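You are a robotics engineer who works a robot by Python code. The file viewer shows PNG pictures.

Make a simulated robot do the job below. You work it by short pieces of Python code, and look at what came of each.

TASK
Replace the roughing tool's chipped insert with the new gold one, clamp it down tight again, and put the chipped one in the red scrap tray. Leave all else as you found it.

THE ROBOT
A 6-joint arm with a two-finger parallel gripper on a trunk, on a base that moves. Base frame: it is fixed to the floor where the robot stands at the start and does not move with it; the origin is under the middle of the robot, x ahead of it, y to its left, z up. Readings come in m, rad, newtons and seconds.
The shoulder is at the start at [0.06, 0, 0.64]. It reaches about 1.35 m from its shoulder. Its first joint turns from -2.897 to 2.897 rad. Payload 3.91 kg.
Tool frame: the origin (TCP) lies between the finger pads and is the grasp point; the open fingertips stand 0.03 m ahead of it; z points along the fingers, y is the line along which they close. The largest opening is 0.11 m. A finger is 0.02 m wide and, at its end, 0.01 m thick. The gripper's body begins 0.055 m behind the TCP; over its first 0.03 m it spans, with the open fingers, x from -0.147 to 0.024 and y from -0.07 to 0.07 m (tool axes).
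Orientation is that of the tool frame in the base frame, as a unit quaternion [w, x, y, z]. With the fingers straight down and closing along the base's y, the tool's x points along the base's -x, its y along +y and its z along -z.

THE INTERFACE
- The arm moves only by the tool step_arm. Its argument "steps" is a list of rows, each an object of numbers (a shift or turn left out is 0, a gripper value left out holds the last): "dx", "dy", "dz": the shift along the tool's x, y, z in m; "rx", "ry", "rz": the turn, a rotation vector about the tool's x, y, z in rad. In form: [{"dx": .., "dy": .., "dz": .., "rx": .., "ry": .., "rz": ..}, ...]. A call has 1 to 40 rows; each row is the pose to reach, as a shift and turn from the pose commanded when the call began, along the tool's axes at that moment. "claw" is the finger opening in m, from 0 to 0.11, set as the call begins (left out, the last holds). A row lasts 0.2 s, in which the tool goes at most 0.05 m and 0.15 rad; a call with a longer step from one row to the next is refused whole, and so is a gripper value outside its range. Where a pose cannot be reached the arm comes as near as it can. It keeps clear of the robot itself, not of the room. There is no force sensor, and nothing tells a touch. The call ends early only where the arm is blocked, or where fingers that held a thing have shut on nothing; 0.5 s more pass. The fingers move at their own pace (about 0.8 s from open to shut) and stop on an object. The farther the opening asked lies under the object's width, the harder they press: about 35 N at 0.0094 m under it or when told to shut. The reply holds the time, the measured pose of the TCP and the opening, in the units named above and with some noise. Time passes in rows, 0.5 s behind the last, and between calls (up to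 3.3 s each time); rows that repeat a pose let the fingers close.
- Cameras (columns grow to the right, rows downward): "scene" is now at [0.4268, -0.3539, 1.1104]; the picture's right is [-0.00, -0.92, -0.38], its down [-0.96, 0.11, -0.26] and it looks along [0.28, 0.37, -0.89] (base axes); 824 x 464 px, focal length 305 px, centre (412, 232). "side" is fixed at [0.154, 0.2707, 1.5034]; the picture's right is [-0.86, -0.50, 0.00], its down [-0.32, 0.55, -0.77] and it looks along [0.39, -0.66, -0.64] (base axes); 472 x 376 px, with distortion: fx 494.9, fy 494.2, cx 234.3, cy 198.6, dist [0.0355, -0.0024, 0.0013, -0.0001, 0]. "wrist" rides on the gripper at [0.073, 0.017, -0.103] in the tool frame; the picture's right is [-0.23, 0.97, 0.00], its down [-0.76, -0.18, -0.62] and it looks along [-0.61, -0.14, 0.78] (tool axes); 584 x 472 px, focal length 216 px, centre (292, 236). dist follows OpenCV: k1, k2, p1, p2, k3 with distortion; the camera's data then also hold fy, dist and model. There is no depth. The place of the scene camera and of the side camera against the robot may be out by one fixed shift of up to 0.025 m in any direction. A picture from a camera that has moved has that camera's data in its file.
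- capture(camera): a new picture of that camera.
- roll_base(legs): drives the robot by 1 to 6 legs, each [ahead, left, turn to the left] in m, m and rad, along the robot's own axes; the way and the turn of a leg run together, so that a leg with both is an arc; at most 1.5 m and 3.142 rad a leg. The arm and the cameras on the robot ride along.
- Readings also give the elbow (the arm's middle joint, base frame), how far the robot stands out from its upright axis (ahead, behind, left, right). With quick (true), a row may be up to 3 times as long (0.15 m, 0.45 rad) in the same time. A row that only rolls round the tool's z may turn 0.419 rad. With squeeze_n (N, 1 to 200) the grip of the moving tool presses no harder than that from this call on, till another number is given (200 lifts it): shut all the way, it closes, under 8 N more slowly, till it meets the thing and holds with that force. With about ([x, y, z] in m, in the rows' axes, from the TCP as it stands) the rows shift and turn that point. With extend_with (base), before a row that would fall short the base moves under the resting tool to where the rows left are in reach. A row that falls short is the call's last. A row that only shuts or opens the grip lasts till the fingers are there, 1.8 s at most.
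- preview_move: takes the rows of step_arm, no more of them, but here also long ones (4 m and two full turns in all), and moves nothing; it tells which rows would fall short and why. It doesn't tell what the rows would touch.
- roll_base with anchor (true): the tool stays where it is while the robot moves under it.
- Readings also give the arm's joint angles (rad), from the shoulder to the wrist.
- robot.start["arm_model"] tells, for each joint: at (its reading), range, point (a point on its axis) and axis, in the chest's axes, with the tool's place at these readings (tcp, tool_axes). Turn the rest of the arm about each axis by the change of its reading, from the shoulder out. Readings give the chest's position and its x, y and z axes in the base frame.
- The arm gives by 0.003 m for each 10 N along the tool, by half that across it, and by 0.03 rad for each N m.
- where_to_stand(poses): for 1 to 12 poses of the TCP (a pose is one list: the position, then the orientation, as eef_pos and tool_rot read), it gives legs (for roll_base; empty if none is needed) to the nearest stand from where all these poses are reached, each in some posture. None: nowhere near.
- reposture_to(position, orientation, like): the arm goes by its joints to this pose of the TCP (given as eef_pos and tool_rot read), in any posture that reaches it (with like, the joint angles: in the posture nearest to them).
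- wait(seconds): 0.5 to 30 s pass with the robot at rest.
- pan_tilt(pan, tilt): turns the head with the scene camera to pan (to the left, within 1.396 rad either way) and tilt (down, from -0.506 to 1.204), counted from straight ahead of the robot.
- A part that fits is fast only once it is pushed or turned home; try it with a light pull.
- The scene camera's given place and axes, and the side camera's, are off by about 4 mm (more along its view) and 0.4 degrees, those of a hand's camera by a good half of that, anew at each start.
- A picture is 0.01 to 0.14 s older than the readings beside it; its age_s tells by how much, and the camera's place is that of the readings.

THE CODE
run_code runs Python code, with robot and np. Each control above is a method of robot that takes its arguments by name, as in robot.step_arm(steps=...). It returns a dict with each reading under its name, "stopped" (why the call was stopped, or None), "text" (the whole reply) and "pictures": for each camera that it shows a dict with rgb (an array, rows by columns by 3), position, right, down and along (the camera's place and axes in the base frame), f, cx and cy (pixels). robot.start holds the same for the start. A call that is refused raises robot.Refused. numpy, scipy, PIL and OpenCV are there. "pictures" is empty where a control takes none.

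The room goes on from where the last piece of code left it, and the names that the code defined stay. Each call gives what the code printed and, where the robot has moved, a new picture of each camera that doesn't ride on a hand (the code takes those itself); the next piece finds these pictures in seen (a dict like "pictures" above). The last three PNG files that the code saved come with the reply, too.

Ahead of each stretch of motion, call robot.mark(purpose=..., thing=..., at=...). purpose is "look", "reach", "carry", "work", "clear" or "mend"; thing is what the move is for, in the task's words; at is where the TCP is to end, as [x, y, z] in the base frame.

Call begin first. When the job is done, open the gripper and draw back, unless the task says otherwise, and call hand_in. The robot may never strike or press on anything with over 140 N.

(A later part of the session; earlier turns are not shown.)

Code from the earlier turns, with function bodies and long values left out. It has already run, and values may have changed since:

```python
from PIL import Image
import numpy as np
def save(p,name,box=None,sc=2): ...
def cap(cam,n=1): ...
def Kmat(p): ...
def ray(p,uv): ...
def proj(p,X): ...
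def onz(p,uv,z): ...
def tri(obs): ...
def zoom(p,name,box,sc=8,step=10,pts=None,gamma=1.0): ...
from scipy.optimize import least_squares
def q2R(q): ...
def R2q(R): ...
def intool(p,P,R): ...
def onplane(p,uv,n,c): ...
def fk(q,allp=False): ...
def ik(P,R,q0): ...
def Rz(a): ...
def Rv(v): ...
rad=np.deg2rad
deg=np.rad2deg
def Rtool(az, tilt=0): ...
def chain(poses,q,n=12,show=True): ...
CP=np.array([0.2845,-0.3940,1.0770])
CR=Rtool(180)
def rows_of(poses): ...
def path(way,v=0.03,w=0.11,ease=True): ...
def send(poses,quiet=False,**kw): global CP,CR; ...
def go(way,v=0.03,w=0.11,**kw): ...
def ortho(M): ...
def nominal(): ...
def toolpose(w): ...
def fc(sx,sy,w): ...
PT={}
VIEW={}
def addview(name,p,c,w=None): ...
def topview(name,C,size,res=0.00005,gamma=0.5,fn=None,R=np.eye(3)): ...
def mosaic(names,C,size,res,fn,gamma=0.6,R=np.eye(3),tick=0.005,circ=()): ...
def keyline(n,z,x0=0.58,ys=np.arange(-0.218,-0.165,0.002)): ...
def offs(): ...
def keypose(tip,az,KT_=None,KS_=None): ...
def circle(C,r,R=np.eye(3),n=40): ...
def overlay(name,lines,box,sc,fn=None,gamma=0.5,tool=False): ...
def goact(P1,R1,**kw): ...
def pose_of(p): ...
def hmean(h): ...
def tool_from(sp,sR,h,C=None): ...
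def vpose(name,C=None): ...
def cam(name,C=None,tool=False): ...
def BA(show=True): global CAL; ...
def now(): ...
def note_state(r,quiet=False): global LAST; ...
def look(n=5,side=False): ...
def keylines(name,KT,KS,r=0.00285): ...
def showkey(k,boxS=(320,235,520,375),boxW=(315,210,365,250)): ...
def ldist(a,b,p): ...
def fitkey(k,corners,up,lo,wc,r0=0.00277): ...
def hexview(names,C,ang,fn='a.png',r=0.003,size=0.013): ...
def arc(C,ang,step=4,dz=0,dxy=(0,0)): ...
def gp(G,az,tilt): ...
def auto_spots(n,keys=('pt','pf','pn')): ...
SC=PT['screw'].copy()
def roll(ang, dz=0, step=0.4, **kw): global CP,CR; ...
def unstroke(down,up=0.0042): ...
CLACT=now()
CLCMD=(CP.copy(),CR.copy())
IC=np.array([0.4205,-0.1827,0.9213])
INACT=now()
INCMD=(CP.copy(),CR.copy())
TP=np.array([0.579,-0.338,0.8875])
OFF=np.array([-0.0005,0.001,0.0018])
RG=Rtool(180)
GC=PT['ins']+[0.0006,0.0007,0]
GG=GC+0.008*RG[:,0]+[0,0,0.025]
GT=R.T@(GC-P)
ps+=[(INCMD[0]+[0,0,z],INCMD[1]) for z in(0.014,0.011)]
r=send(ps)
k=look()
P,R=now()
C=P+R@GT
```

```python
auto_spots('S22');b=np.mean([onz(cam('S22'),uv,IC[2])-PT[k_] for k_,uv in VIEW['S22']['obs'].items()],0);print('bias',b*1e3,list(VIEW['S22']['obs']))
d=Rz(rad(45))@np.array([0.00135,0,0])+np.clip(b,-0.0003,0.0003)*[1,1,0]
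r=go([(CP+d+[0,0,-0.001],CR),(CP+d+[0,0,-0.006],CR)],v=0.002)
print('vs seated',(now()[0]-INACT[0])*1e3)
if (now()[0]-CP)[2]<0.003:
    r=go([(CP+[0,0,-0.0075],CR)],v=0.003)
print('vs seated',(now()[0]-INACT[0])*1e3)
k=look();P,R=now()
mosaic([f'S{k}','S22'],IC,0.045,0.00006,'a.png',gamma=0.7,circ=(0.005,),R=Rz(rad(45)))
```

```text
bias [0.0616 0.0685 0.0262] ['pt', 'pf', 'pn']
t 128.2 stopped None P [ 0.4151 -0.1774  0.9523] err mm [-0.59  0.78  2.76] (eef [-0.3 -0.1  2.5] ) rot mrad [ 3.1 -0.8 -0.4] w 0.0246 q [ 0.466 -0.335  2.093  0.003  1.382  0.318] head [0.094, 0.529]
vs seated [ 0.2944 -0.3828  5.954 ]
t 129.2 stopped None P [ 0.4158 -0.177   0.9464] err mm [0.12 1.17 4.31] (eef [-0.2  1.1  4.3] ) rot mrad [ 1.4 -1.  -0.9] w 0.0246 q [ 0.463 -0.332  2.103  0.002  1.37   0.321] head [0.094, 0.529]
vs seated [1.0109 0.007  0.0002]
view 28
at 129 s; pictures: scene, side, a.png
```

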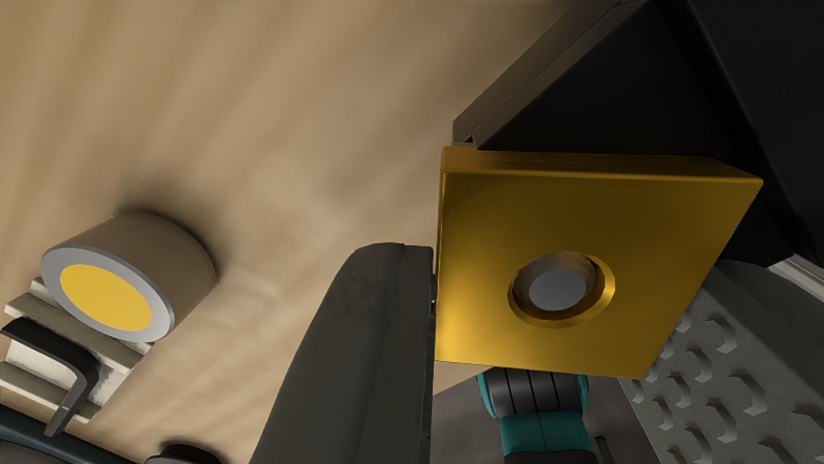

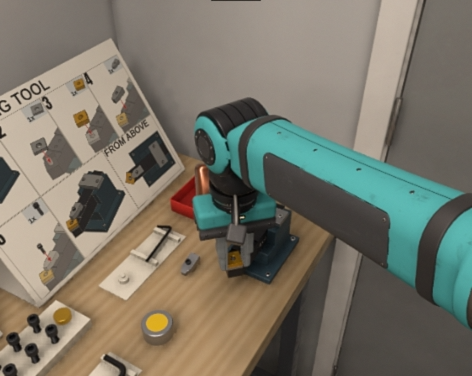

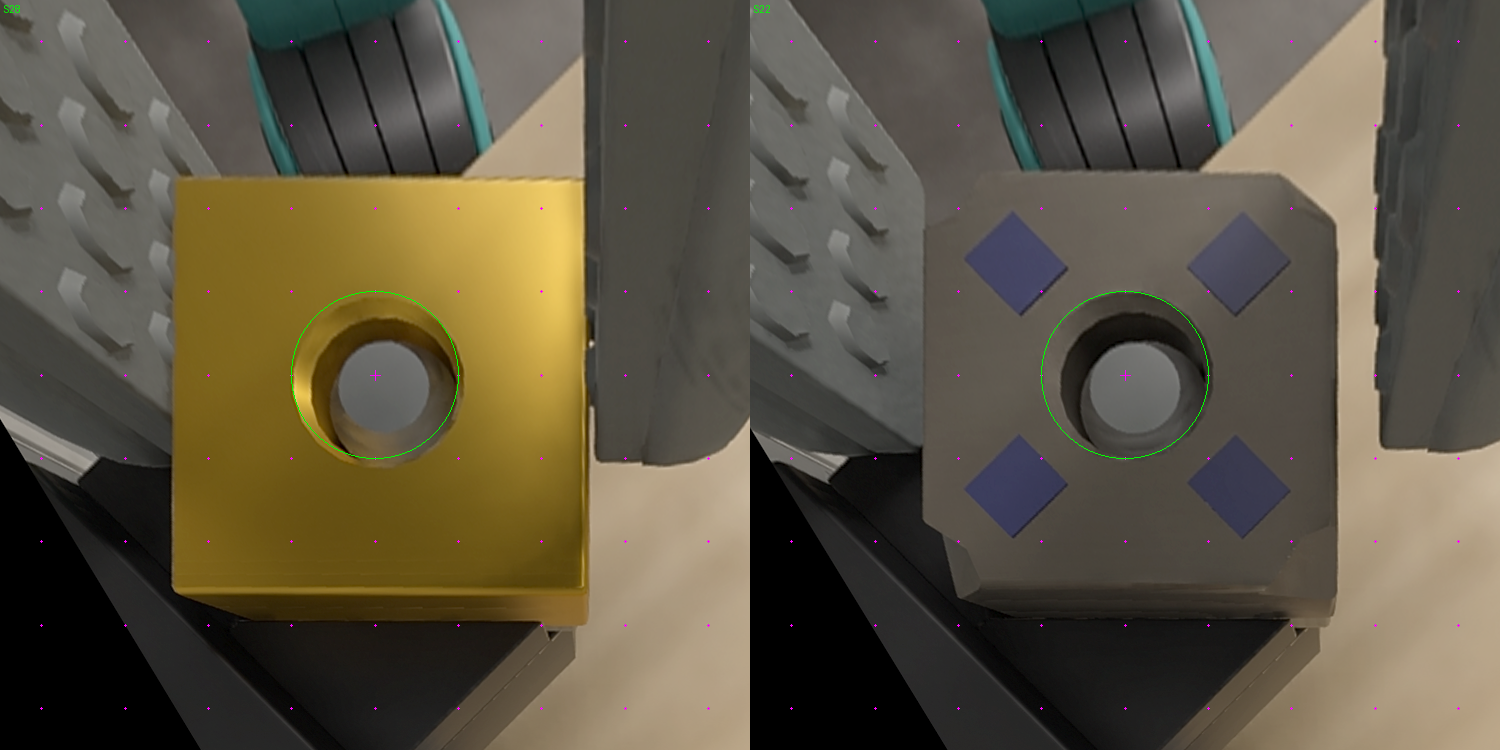

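```python
s17=[(575.8,381.8),(650.3,386.3),(550.3,317.8),(610.8,321.3),(509.3,439.3),(499.3,372.8)];zs=[.931,.931,.9213,.9213,.931,.9213]
MS=np.array([onz(cam('S17'),uv,z) for uv,z in zip(s17,zs)]);MW=np.array([onz(cam('W17'),uv,.931) for uv in[(269.8,188.9),(298.5,183.4)]])
print(MS,MW)
O=np.array([0.4205,-0.2106,0.931])
def fitclamp(k,so,wo,x0):
    f=lambda x:np.concatenate([(proj(cam(f'S{k}'),x[:3]+Rv(x[3:])@(X-O))-uv)/1.0 for X,uv in zip(MS,so)]+[(proj(cam(f'W{k}'),x[:3]+Rv(x[3:])@(X-O))-uv)/0.5 for X,uv in zip(MW,wo)])
    r=least_squares(f,x0,x_scale=[.001]*3+[.03]*3);print(r.x[:3],deg(r.x[3:]),r.fun.round(1));return r.x
xc=fitclamp(21,[(565.8,373.3),(638.8,378.8),(542.3,314.8),(600.3,318.3),(505.3,436.3),(495.3,372.8)],[(270.9,192.9),(299.9,187.1)],np.r_[0.507,-0.18,0.863,-0.2,0,0])
GP=xc[:3]+Rv(xc[3:])@(np.array([0.4205,-0.2158,0.9529])-O);GR=Rv([xc[3],0,0])@Rtool(270);print(GP,GR[:,2])
robot.mark(purpose='clear',thing='gold insert',at=(CP+[0,0,0.025]).tolist())
r=send([(CP+[0,0,0.003],CR)]*2,claw=0.031)
k=look()
mosaic([f'S{k}','S22'],IC,0.045,0.00006,'a.png',gamma=0.7,circ=(0.005,),R=Rz(rad(45)))
```

```text
[[ 0.4164 -0.1893  0.931 ]
 [ 0.4238 -0.1889  0.931 ]
 [ 0.4165 -0.1897  0.9213]
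 [ 0.4242 -0.1895  0.9213]
 [ 0.4114 -0.2023  0.931 ]
 [ 0.4115 -0.2023  0.9213]] [[ 0.4294 -0.2299  0.931 ]
 [ 0.4113 -0.2294  0.931 ]]
[ 0.5073 -0.182   0.8637] [-11.5869   0.0229   0.1622] [ 0.5  0.7 -0.5 -1.2  0.2  0.6  0.9  0.  -1.   0.  -0.5 -0.1 -0.3 -0.1
 -0.3  0.2]
[ 0.5074 -0.1827  0.8862] [ 0.     -0.2009 -0.9796]
t 129.9 stopped None P [ 0.416  -0.1765  0.9461] err mm [0.29 1.64 1.04] (eef [0.  1.5 1. ] ) rot mrad [ 0.6  0.4 -0.7] w 0.0307 q [ 0.463 -0.333  2.103  0.     1.37   0.323] head [0.094, 0.529]
view 29
at 130 s; pictures: scene, side, a.png
```

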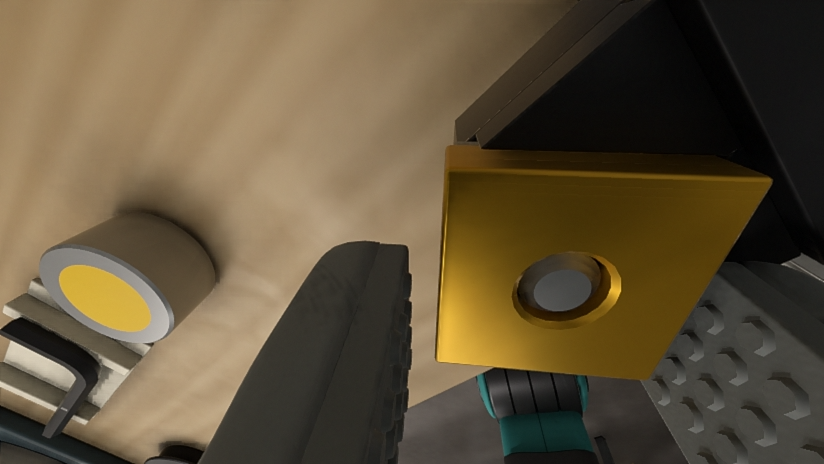

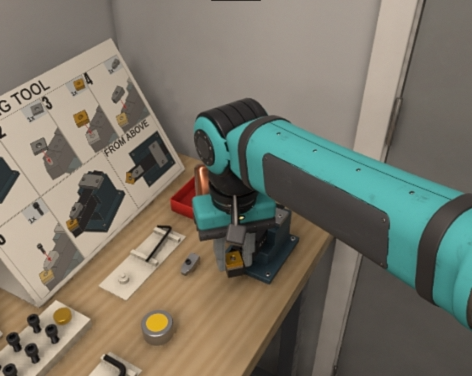

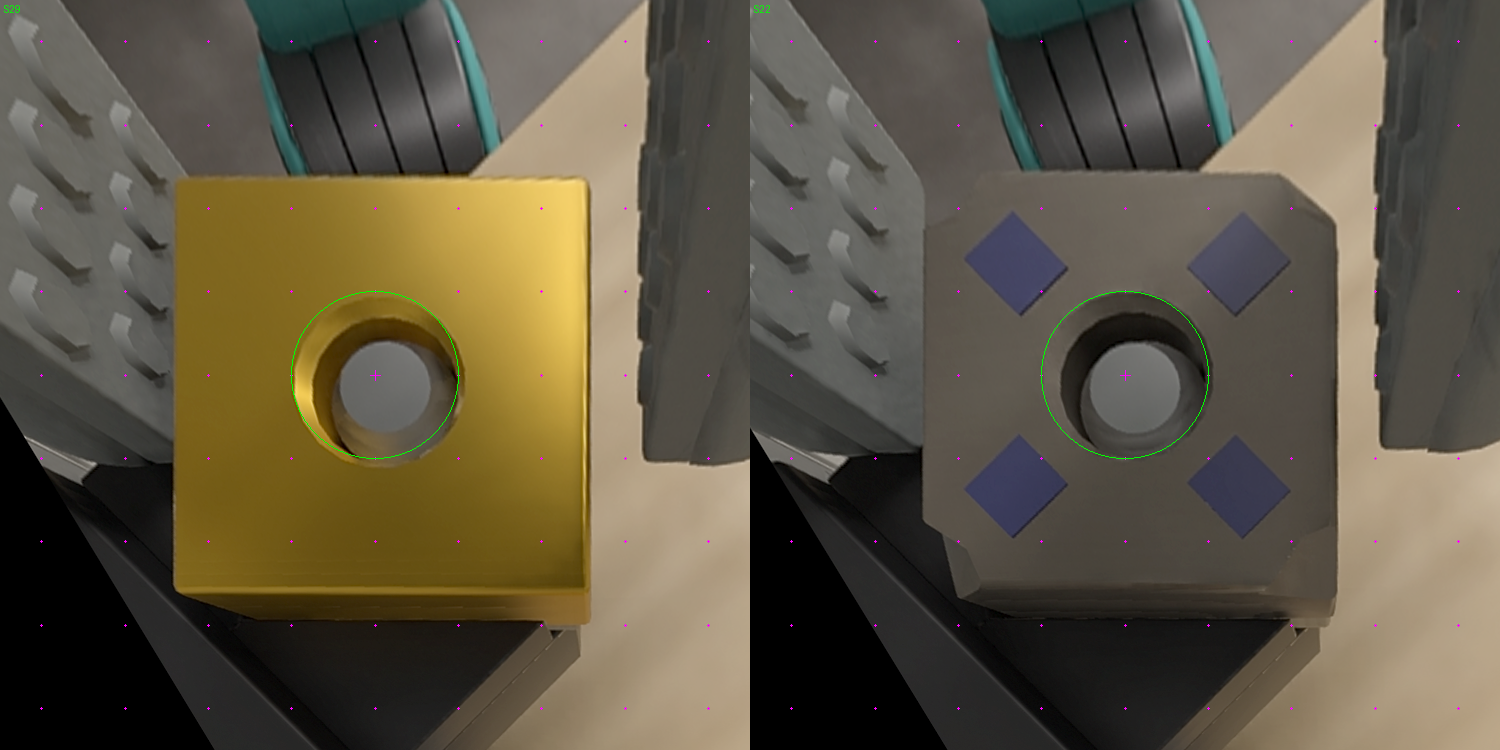

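```python
OFF=np.array([-0.0005,0.0013,0.0018])
robot.mark(purpose='reach',thing='clamp',at=GP.tolist())
ps=path([(CP+[0,0,0.016],CR),((0.44,-0.178,0.98),Rtool(170)),((0.497,-0.176,0.965),Rv([-0.1,0,0])@Rtool(235)),(GP-OFF-0.035*GR[:,2],GR),(GP-OFF-0.01*GR[:,2],GR)],v=0.025)
ps+=[(GP-OFF-z*GR[:,2],GR) for z in(0.004,0.0)]
r=send(ps)
print((now()[0]-GP)*1e3)
k=look()
def clamplines(x):
    T=lambda X:x[:3]+Rv(x[3:])@(np.array(X)-O)
    top=[MS[0],MS[1],(0.4294,-0.2023,0.931),MW[0],MW[1],MS[4],MS[0]]
    return [[T(X) for X in top],[T(X) for X in(MS[4],MS[5],MS[2],MS[3],MS[1])],[T(MS[0]),T(MS[2])]]
overlay(f'S{k}',clamplines(xc),(400,270,720,464),4,'a.png',gamma=0.6);overlay(f'W{k}',clamplines(xc),(240,160,350,260),9,'b.png',gamma=0.6)
```

```text
t 136.9 stopped None P [ 0.5065 -0.1818  0.8863] err mm [-1.34  2.13  1.88] (eef [-1.1  0.6  2.2] ) rot mrad [-2.5  1.6 -0.9] w 0.0307 q [ 0.305 -0.185  2.103 -0.211  1.169 -1.798] head [0.094, 0.529]
[-0.8395  0.8347  0.0816]
view 30
at 137 s; pictures: scene, side, a.png, b.png
```

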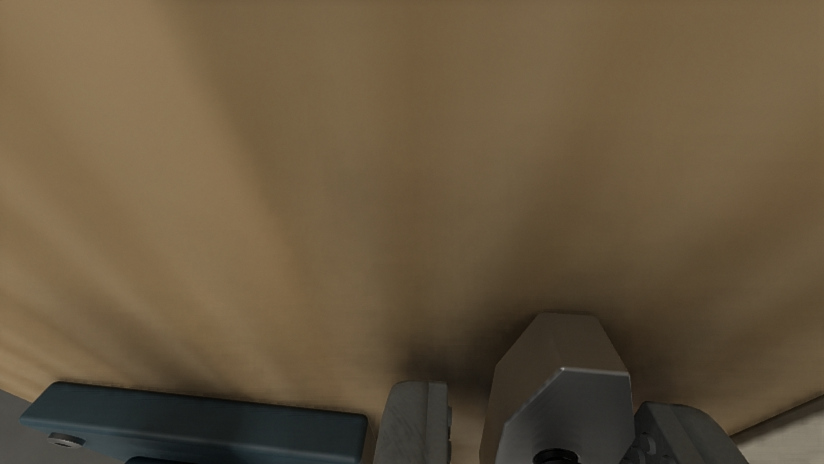

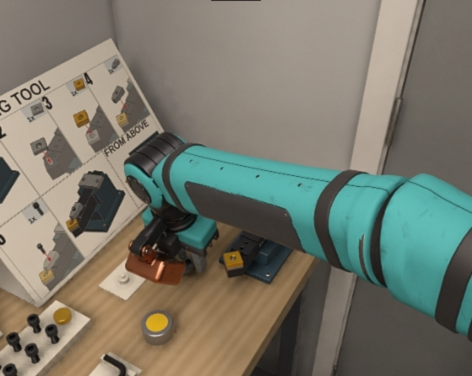

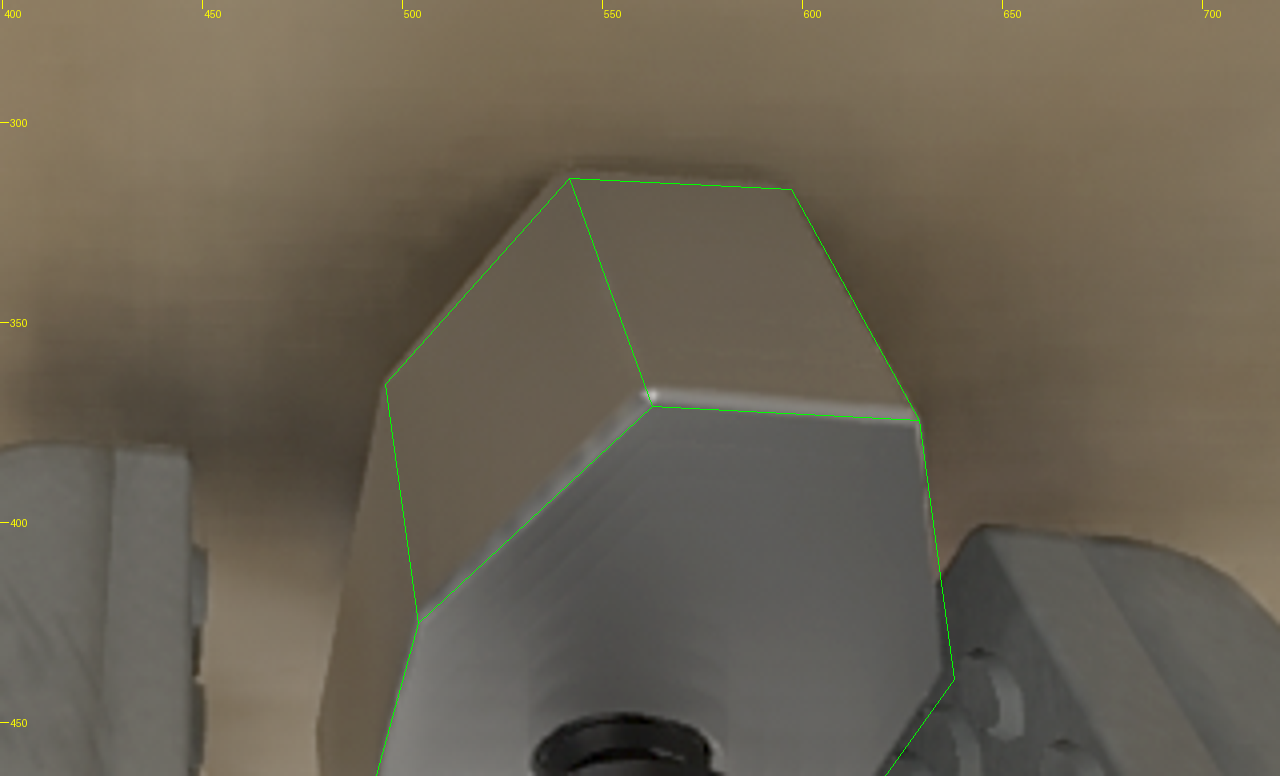

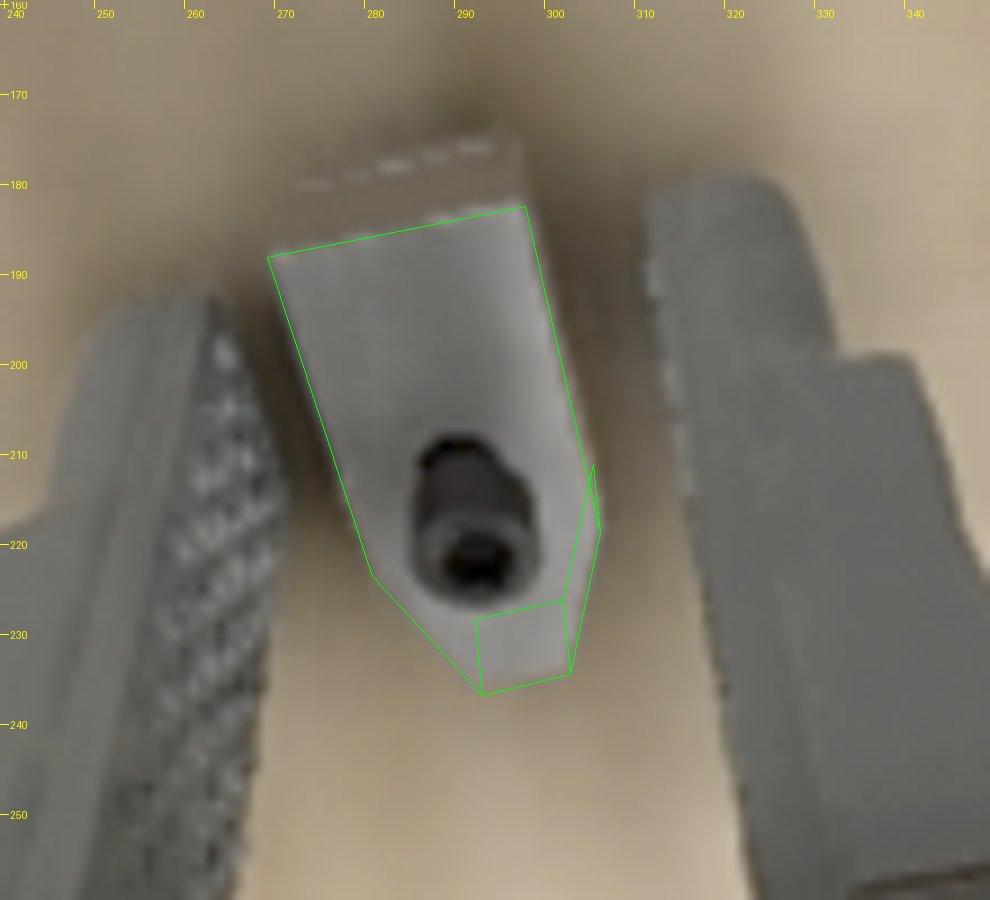

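```python
r=send([(CP+[0.0007,-0.0006,0],CR)]*2,claw=0.0)
robot.mark(purpose='carry',thing='clamp',at=CLACT[0].tolist())
H=CLCMD[0]
ps=path([(CP+[0,0,0.02],CR),((0.50,-0.188,0.95),Rv([-0.1,0,0])@CLCMD[1]),((0.465,-0.203,0.98),CLCMD[1]),(H+[0.006,0.001,0.024],CLCMD[1]),(H+[0,0,0.016],CLCMD[1])],v=0.022)
ps+=[(H+[0,0,z],CLCMD[1]) for z in(0.012,0.0095)]
r=send(ps)
k=look();P,R=now();print((P-CLACT[0])*1e3)
xg=np.r_[O+P-CLACT[0],0,0,0]
overlay(f'S{k}',clamplines(xg),(400,270,720,464),4,'a.png',gamma=0.6);overlay(f'W{k}',clamplines(xg),(240,160,350,260),9,'b.png',gamma=0.6)
```

```text
t 137.7 stopped None P [ 0.5075 -0.1821  0.886 ] err mm [-1.05  2.44  1.56] (eef [-1.9  3.2  1.4] ) rot mrad [-2.3  2.7 -1. ] w 0.0172 q [ 0.305 -0.183  2.101 -0.213  1.169 -1.798] head [0.094, 0.529]
t 140.6 stopped None P [ 0.4207 -0.2148  0.9624] err mm [-0.99  2.51  1.86] (eef [-0.5  2.3  1.6] ) rot mrad [-1.7 -1.9 -0.1] w 0.0172 q [ 0.539 -0.297  2.046  0.     1.388 -2.11 ] head [0.094, 0.529]
view 31
[-0.2573  1.011   9.4663]
at 141 s; pictures: scene, side, a.png, b.png
```

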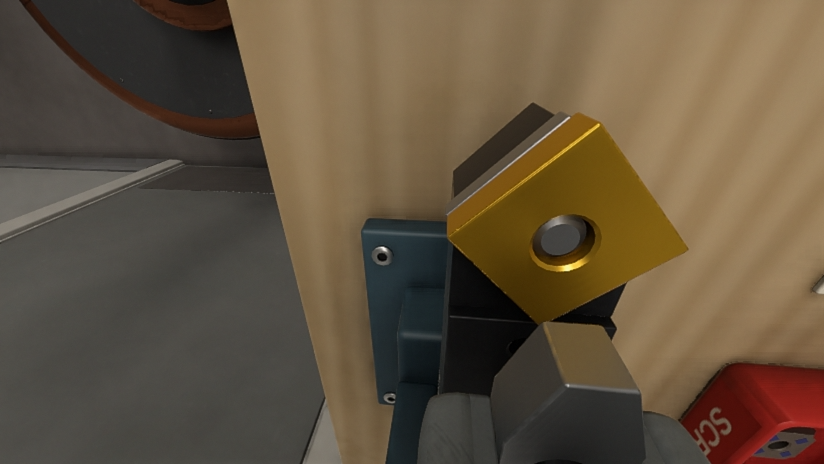

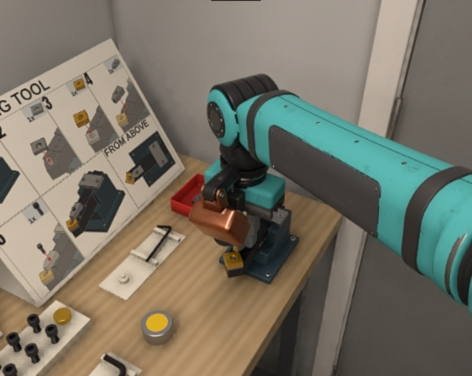

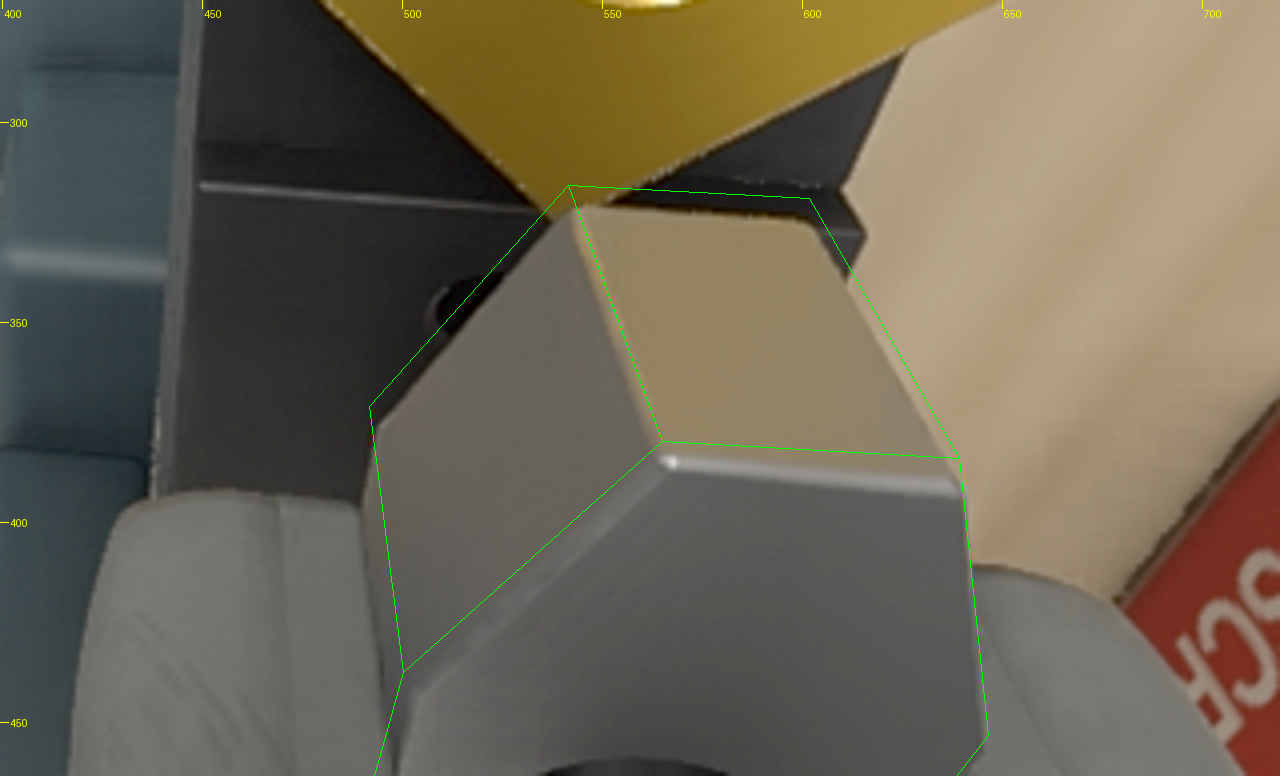

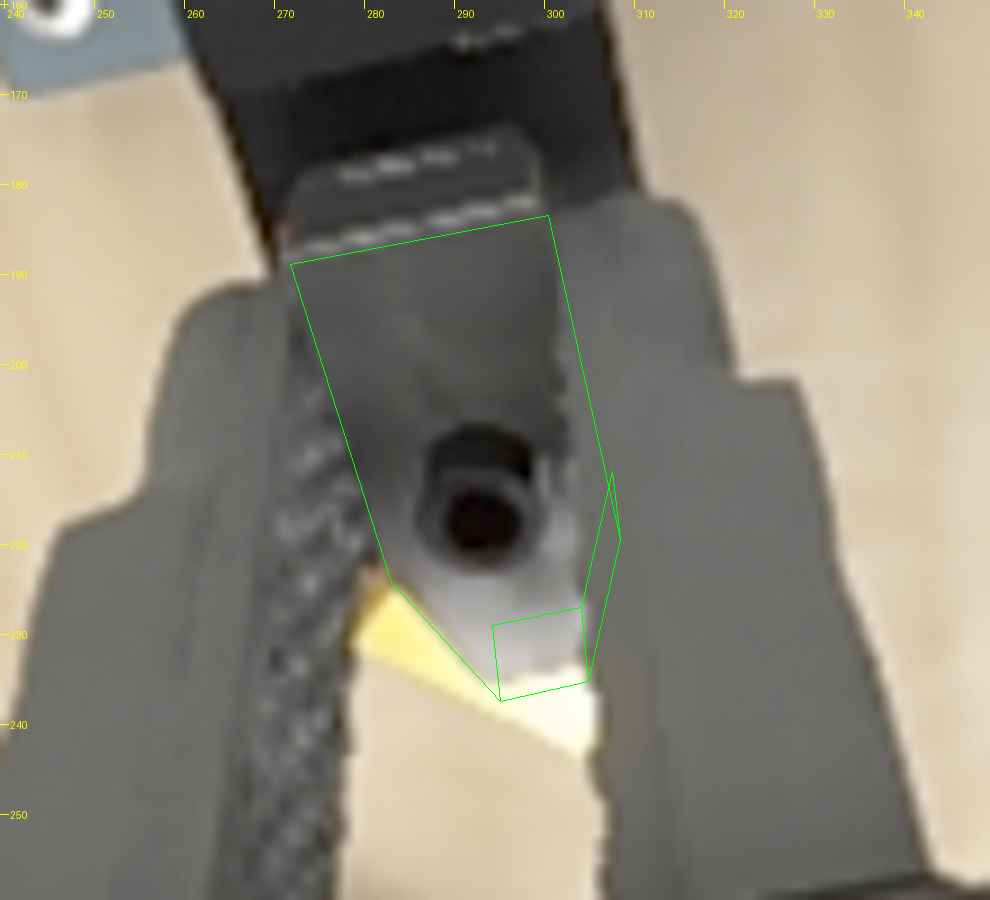

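```python
xg=fitclamp(31,[(567.3,385),(640,391.5),(543.3,321.3),(602.5,324.5),(503.3,443.3),(494,376.8)],[(271.5,187.6),(299.8,181.8)],xg)
e=xg[:3]+Rv(xg[3:])@np.array([0,-0.013,-0.015])-(O+[0,-0.013,-0.015]);print('dowel off',e*1e3,'centre off',(xg[:3]-O)*1e3)
P1,R1=now();CLT=R1.T@(xg[:3]-P1)
d=-0.5*(e+xg[:3]-O)*[1,1,0];assert np.linalg.norm(d)<0.001
r=go([(CP+d+[0,0,-0.002],CR),(CP+d+[0,0,-0.008],CR)],v=0.0025)
P,R=now();print('clamp off',(P+R@CLT-O)*1e3)
if (P-CP)[2]<0.003:
    r=go([(CP+[0,0,-0.0042],CR)],v=0.003)
P,R=now();print('clamp off',(P+R@CLT-O)*1e3)
k=look();x0=np.r_[O,0,0,0];sl=[circle(SC+[0,0,0.0055],0.005)]
overlay(f'S{k}',clamplines(x0),(400,270,720,464),4,'a.png',gamma=0.6);overlay(f'W{k}',clamplines(x0)+sl,(240,160,350,260),9,'b.png',gamma=0.6)
```

```text
[ 0.4206 -0.2107  0.9406] [-0.5129  0.1597 -0.4527] [ 0.1  0.9  0.3 -1.3 -0.   0.6  0.2  0.9 -0.7 -0.6 -0.6 -0.5 -1.2 -0.1
  0.1  0.8]
dowel off [-0.061  -0.1884  9.7248] centre off [ 0.0839 -0.0553  9.6077]
t 141.9 stopped None P [ 0.4211 -0.2147  0.9564] err mm [-0.58  2.47  3.87] (eef [0.  1.8 3.9] ) rot mrad [-2.4  0.6 -1.3] w 0.0172 q [ 0.538 -0.293  2.054 -0.002  1.377 -2.107] head [0.094, 0.529]
clamp off [0.4344 0.0059 3.6114]
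clamp off [0.4344 0.0059 3.6114]
view 32
at 142 s; pictures: scene, side, a.png, b.png
```

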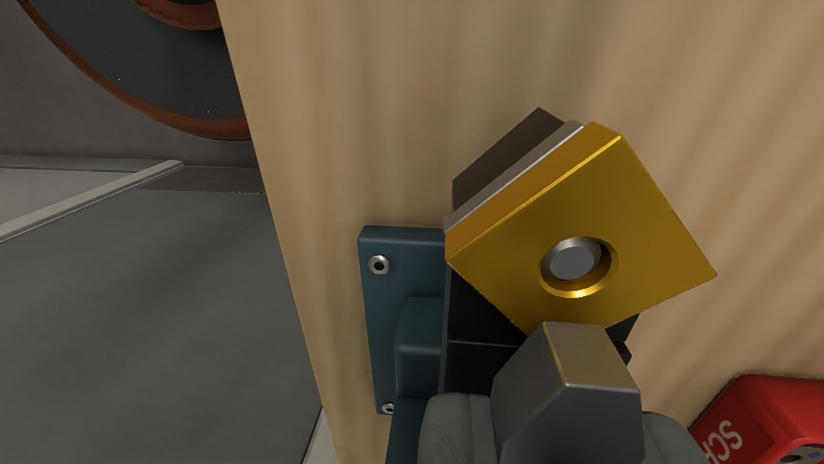

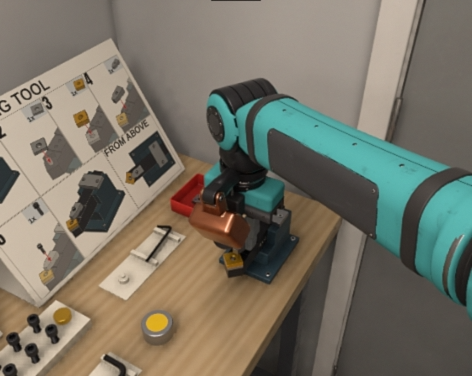

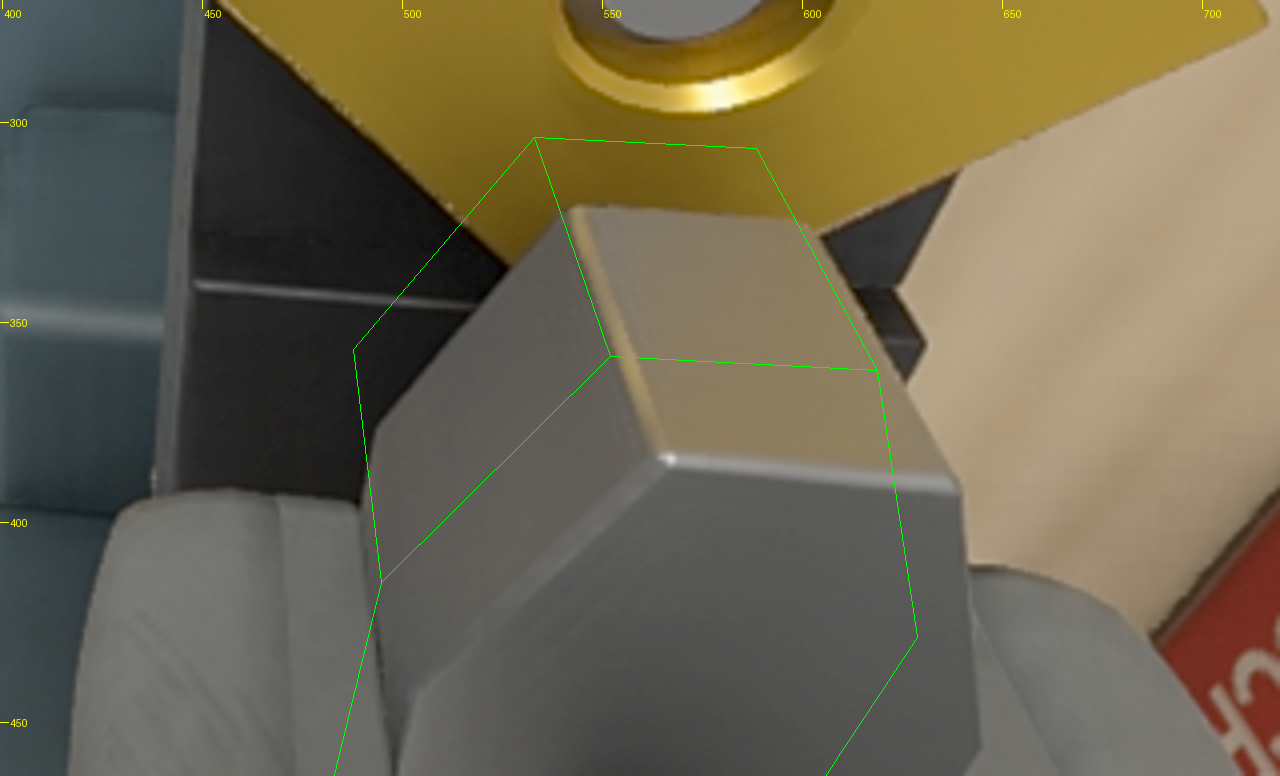

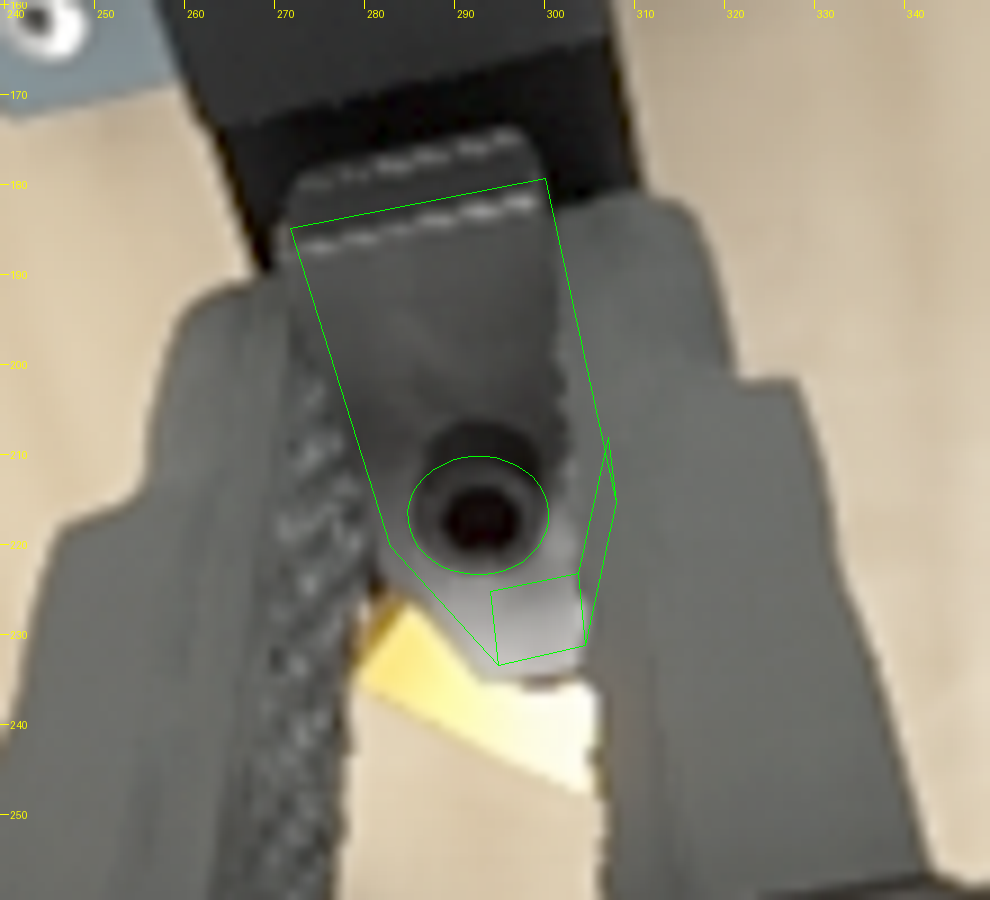

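```python
robot.mark(purpose='work',thing='clamp',at=CLACT[0].tolist())
r=send([(CP+[-0.0004,0,0.0004],CR),(CP+[-0.0009,0.0001,0.0004],CR),(CP+[-0.0009,0.0001,0.0],CR)])
P,R=now();print('clamp off',(P+R@CLT-O)*1e3)
```

```text
t 142.8 stopped None P [ 0.42   -0.2148  0.9543] err mm [-0.82  2.32  1.81] (eef [-2.2  1.6  1.2] ) rot mrad [-0.4 -3.4  0.5] w 0.0172 q [ 0.541 -0.297  2.061  0.003  1.372 -2.114] head [0.094, 0.529]
clamp off [-0.6287  0.0041  1.5652]
at 143 s; pictures: scene, side
```

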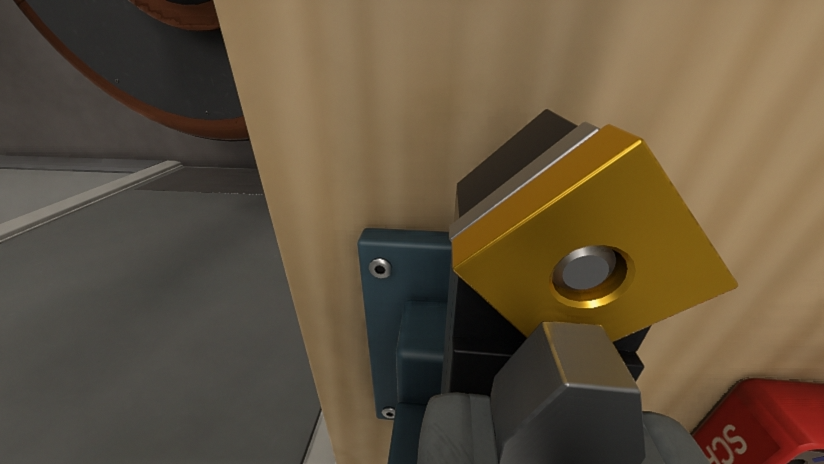

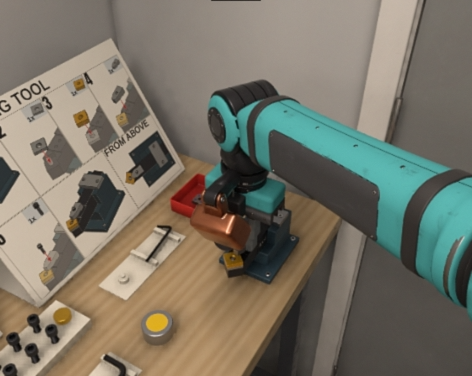

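```python
r=go([(CP+[0.00045,0,-0.001],CR),(CP+[0.00045,0,-0.0042],CR)],v=0.002)
P,R=now();print('clamp off',(P+R@CLT-O)*1e3)
k=look();sl=[circle(SC+[0,0,0.0055],0.005)]
overlay(f'S{k}',clamplines(x0),(400,270,720,464),4,'a.png',gamma=0.6)
Image.fromarray(np.hstack([np.array(overlay(n,clamplines(x0)+sl,(260,170,320,245),11,gamma=0.5)) for n in(f'W{k}','W18')])).save('b.png')
```

```text
t 143.6 stopped None P [ 0.42   -0.2149  0.9534] err mm [-1.19  2.17  5.05] (eef [-0.7  2.   4.5] ) rot mrad [ 2.7 -2.2  0.6] w 0.0172 q [ 0.541 -0.293  2.061  0.005  1.372 -2.115] head [0.094, 0.529]
clamp off [-0.5765 -0.0746  0.6188]
view 33
at 144 s; pictures: scene, side, a.png, b.png
```

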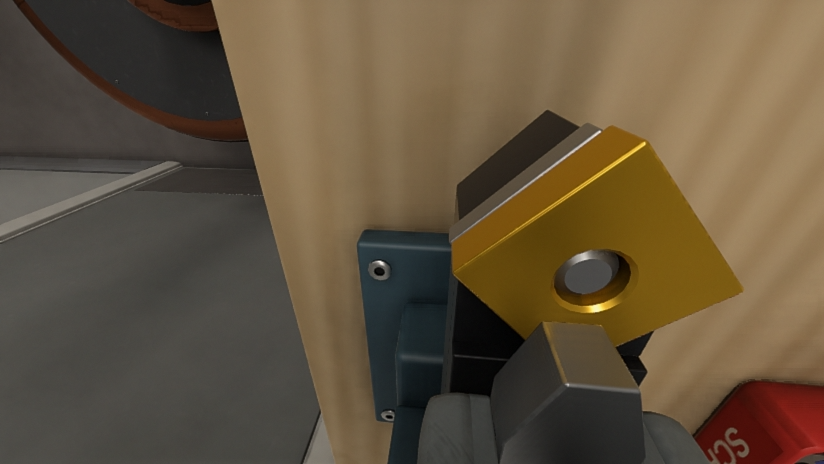

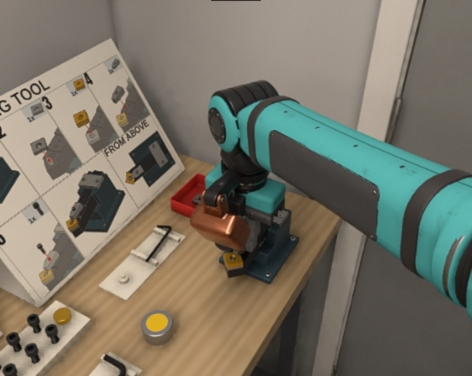

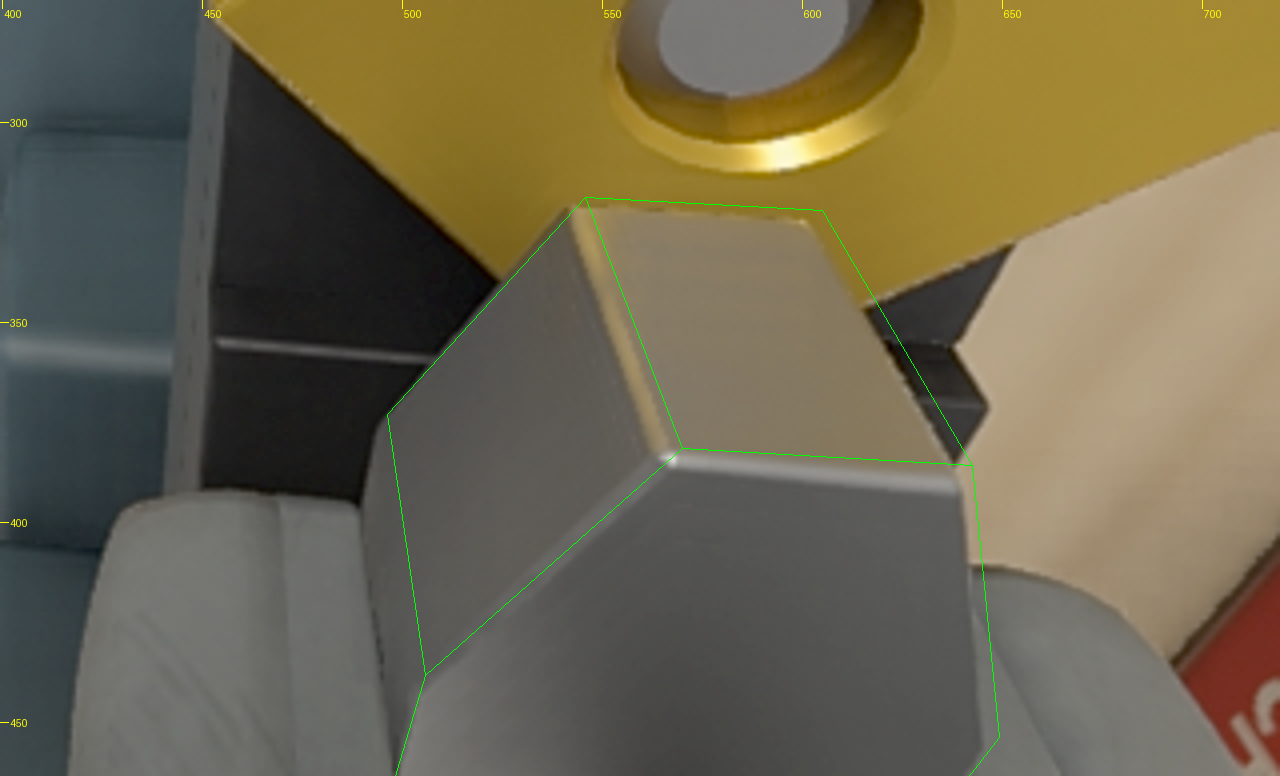

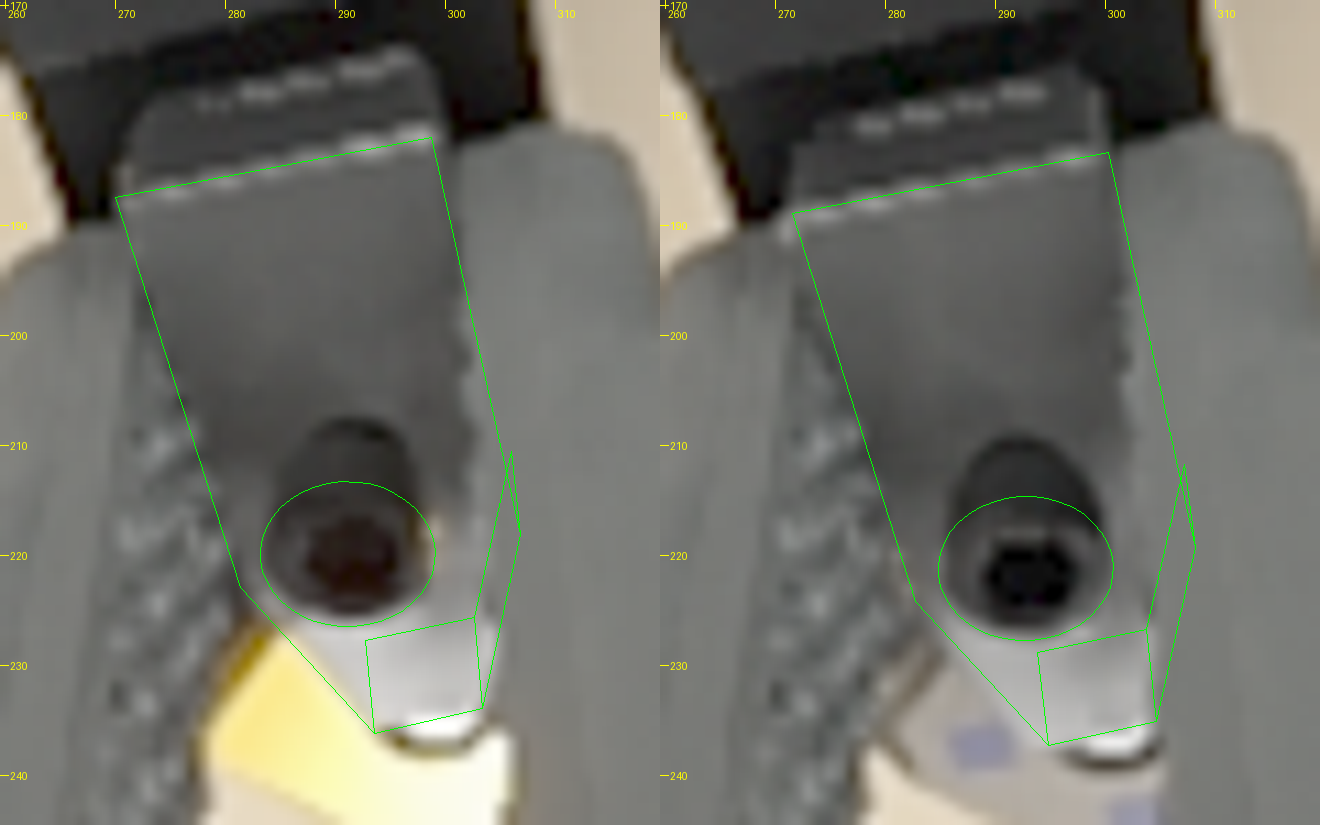

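```python
r=send([(CP+[0.0003,0,0.0012],CR),(CP+[0.0006,0,0.0012],CR)])
P,R=now();print('clamp off',(P+R@CLT-O)*1e3)
k=look()
overlay(f'S{k}',clamplines(x0),(400,270,720,464),4,'a.png',gamma=0.6)
overlay('S18',clamplines(x0),(400,270,720,464),4,'b.png',gamma=0.6)
```

```text
t 144.0 stopped None P [ 0.4206 -0.2151  0.9533] err mm [-1.27  2.02  3.83] (eef [-0.9  1.9  3.2] ) rot mrad [4.7 0.2 1.9] w 0.0172 q [ 0.541 -0.291  2.059  0.005  1.375 -2.115] head [0.094, 0.529]
clamp off [-0.1102 -0.1801  0.6063]
view 34
at 144 s; pictures: scene, side, a.png, b.png
```

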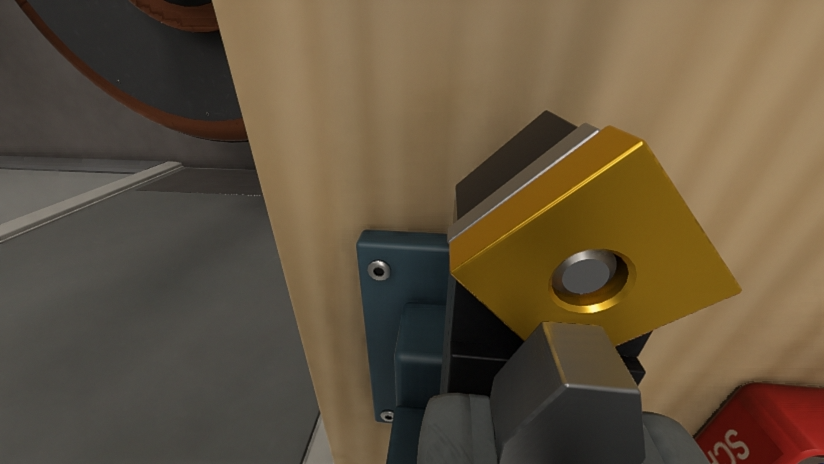

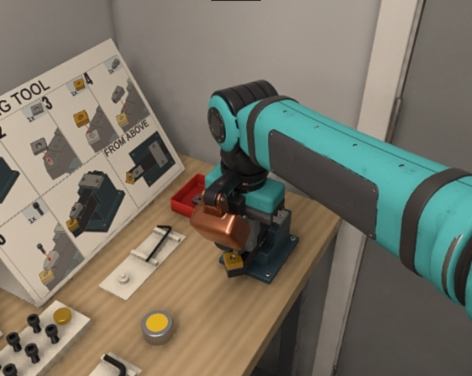

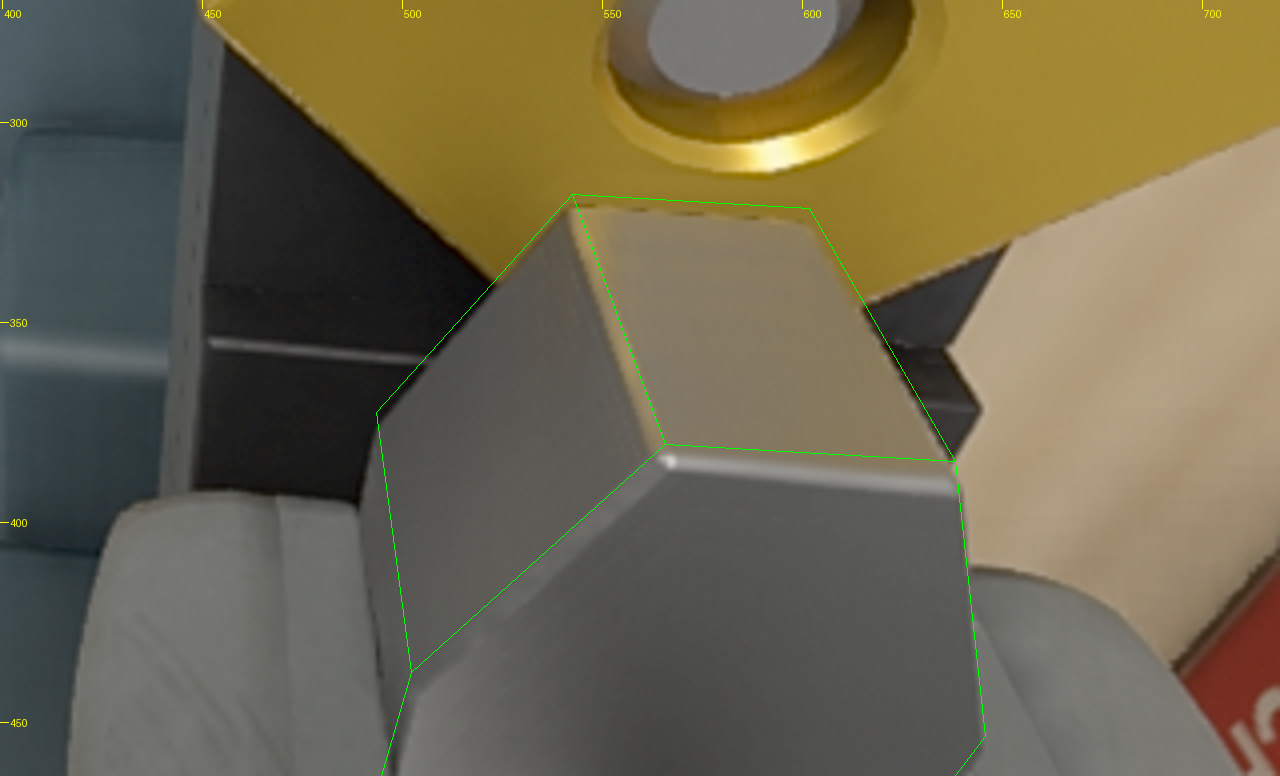

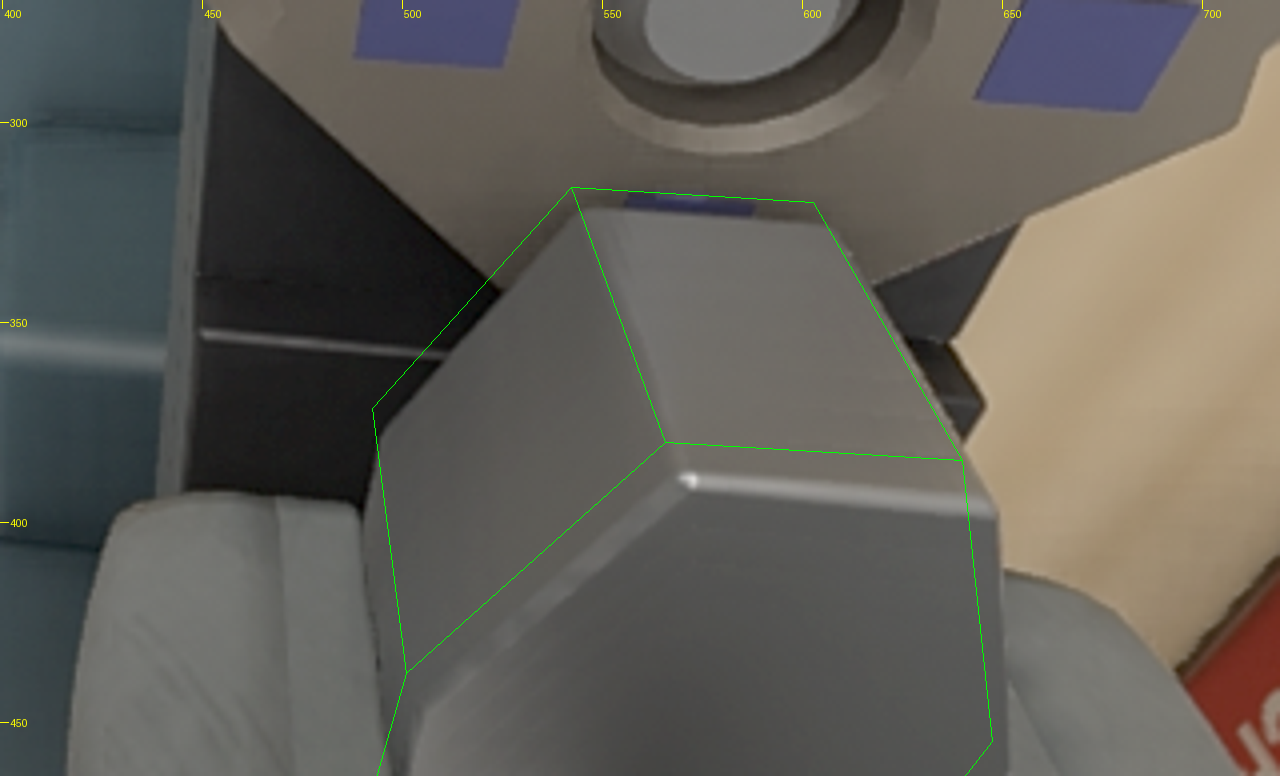

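```python
robot.mark(purpose='clear',thing='clamp',at=(CP+[0,0,0.015]).tolist())
r=send([(CP+[0,0,0.002],CR)],claw=0.026)
k=look()
overlay(f'S{k}',clamplines(x0),(400,270,720,464),4,'a.png',gamma=0.6)
overlay('S17',clamplines(x0),(400,270,720,464),4,'b.png',gamma=0.6)
Image.fromarray(np.hstack([np.array(overlay(n,clamplines(x0)+sl,(260,170,320,245),11,gamma=0.5)) for n in(f'W{k}','W17')])).save('c.png')
```

```text
t 144.9 stopped None P [ 0.4212 -0.2151  0.9525] err mm [-0.64  1.96  1.04] (eef [0.3 2.2 0.3] ) rot mrad [-4.3  2.4  1.2] w 0.0262 q [ 0.538 -0.291  2.061 -0.003  1.372 -2.108] head [0.094, 0.529]
view 35
at 145 s; pictures: scene, side, a.png, b.png, c.png
```

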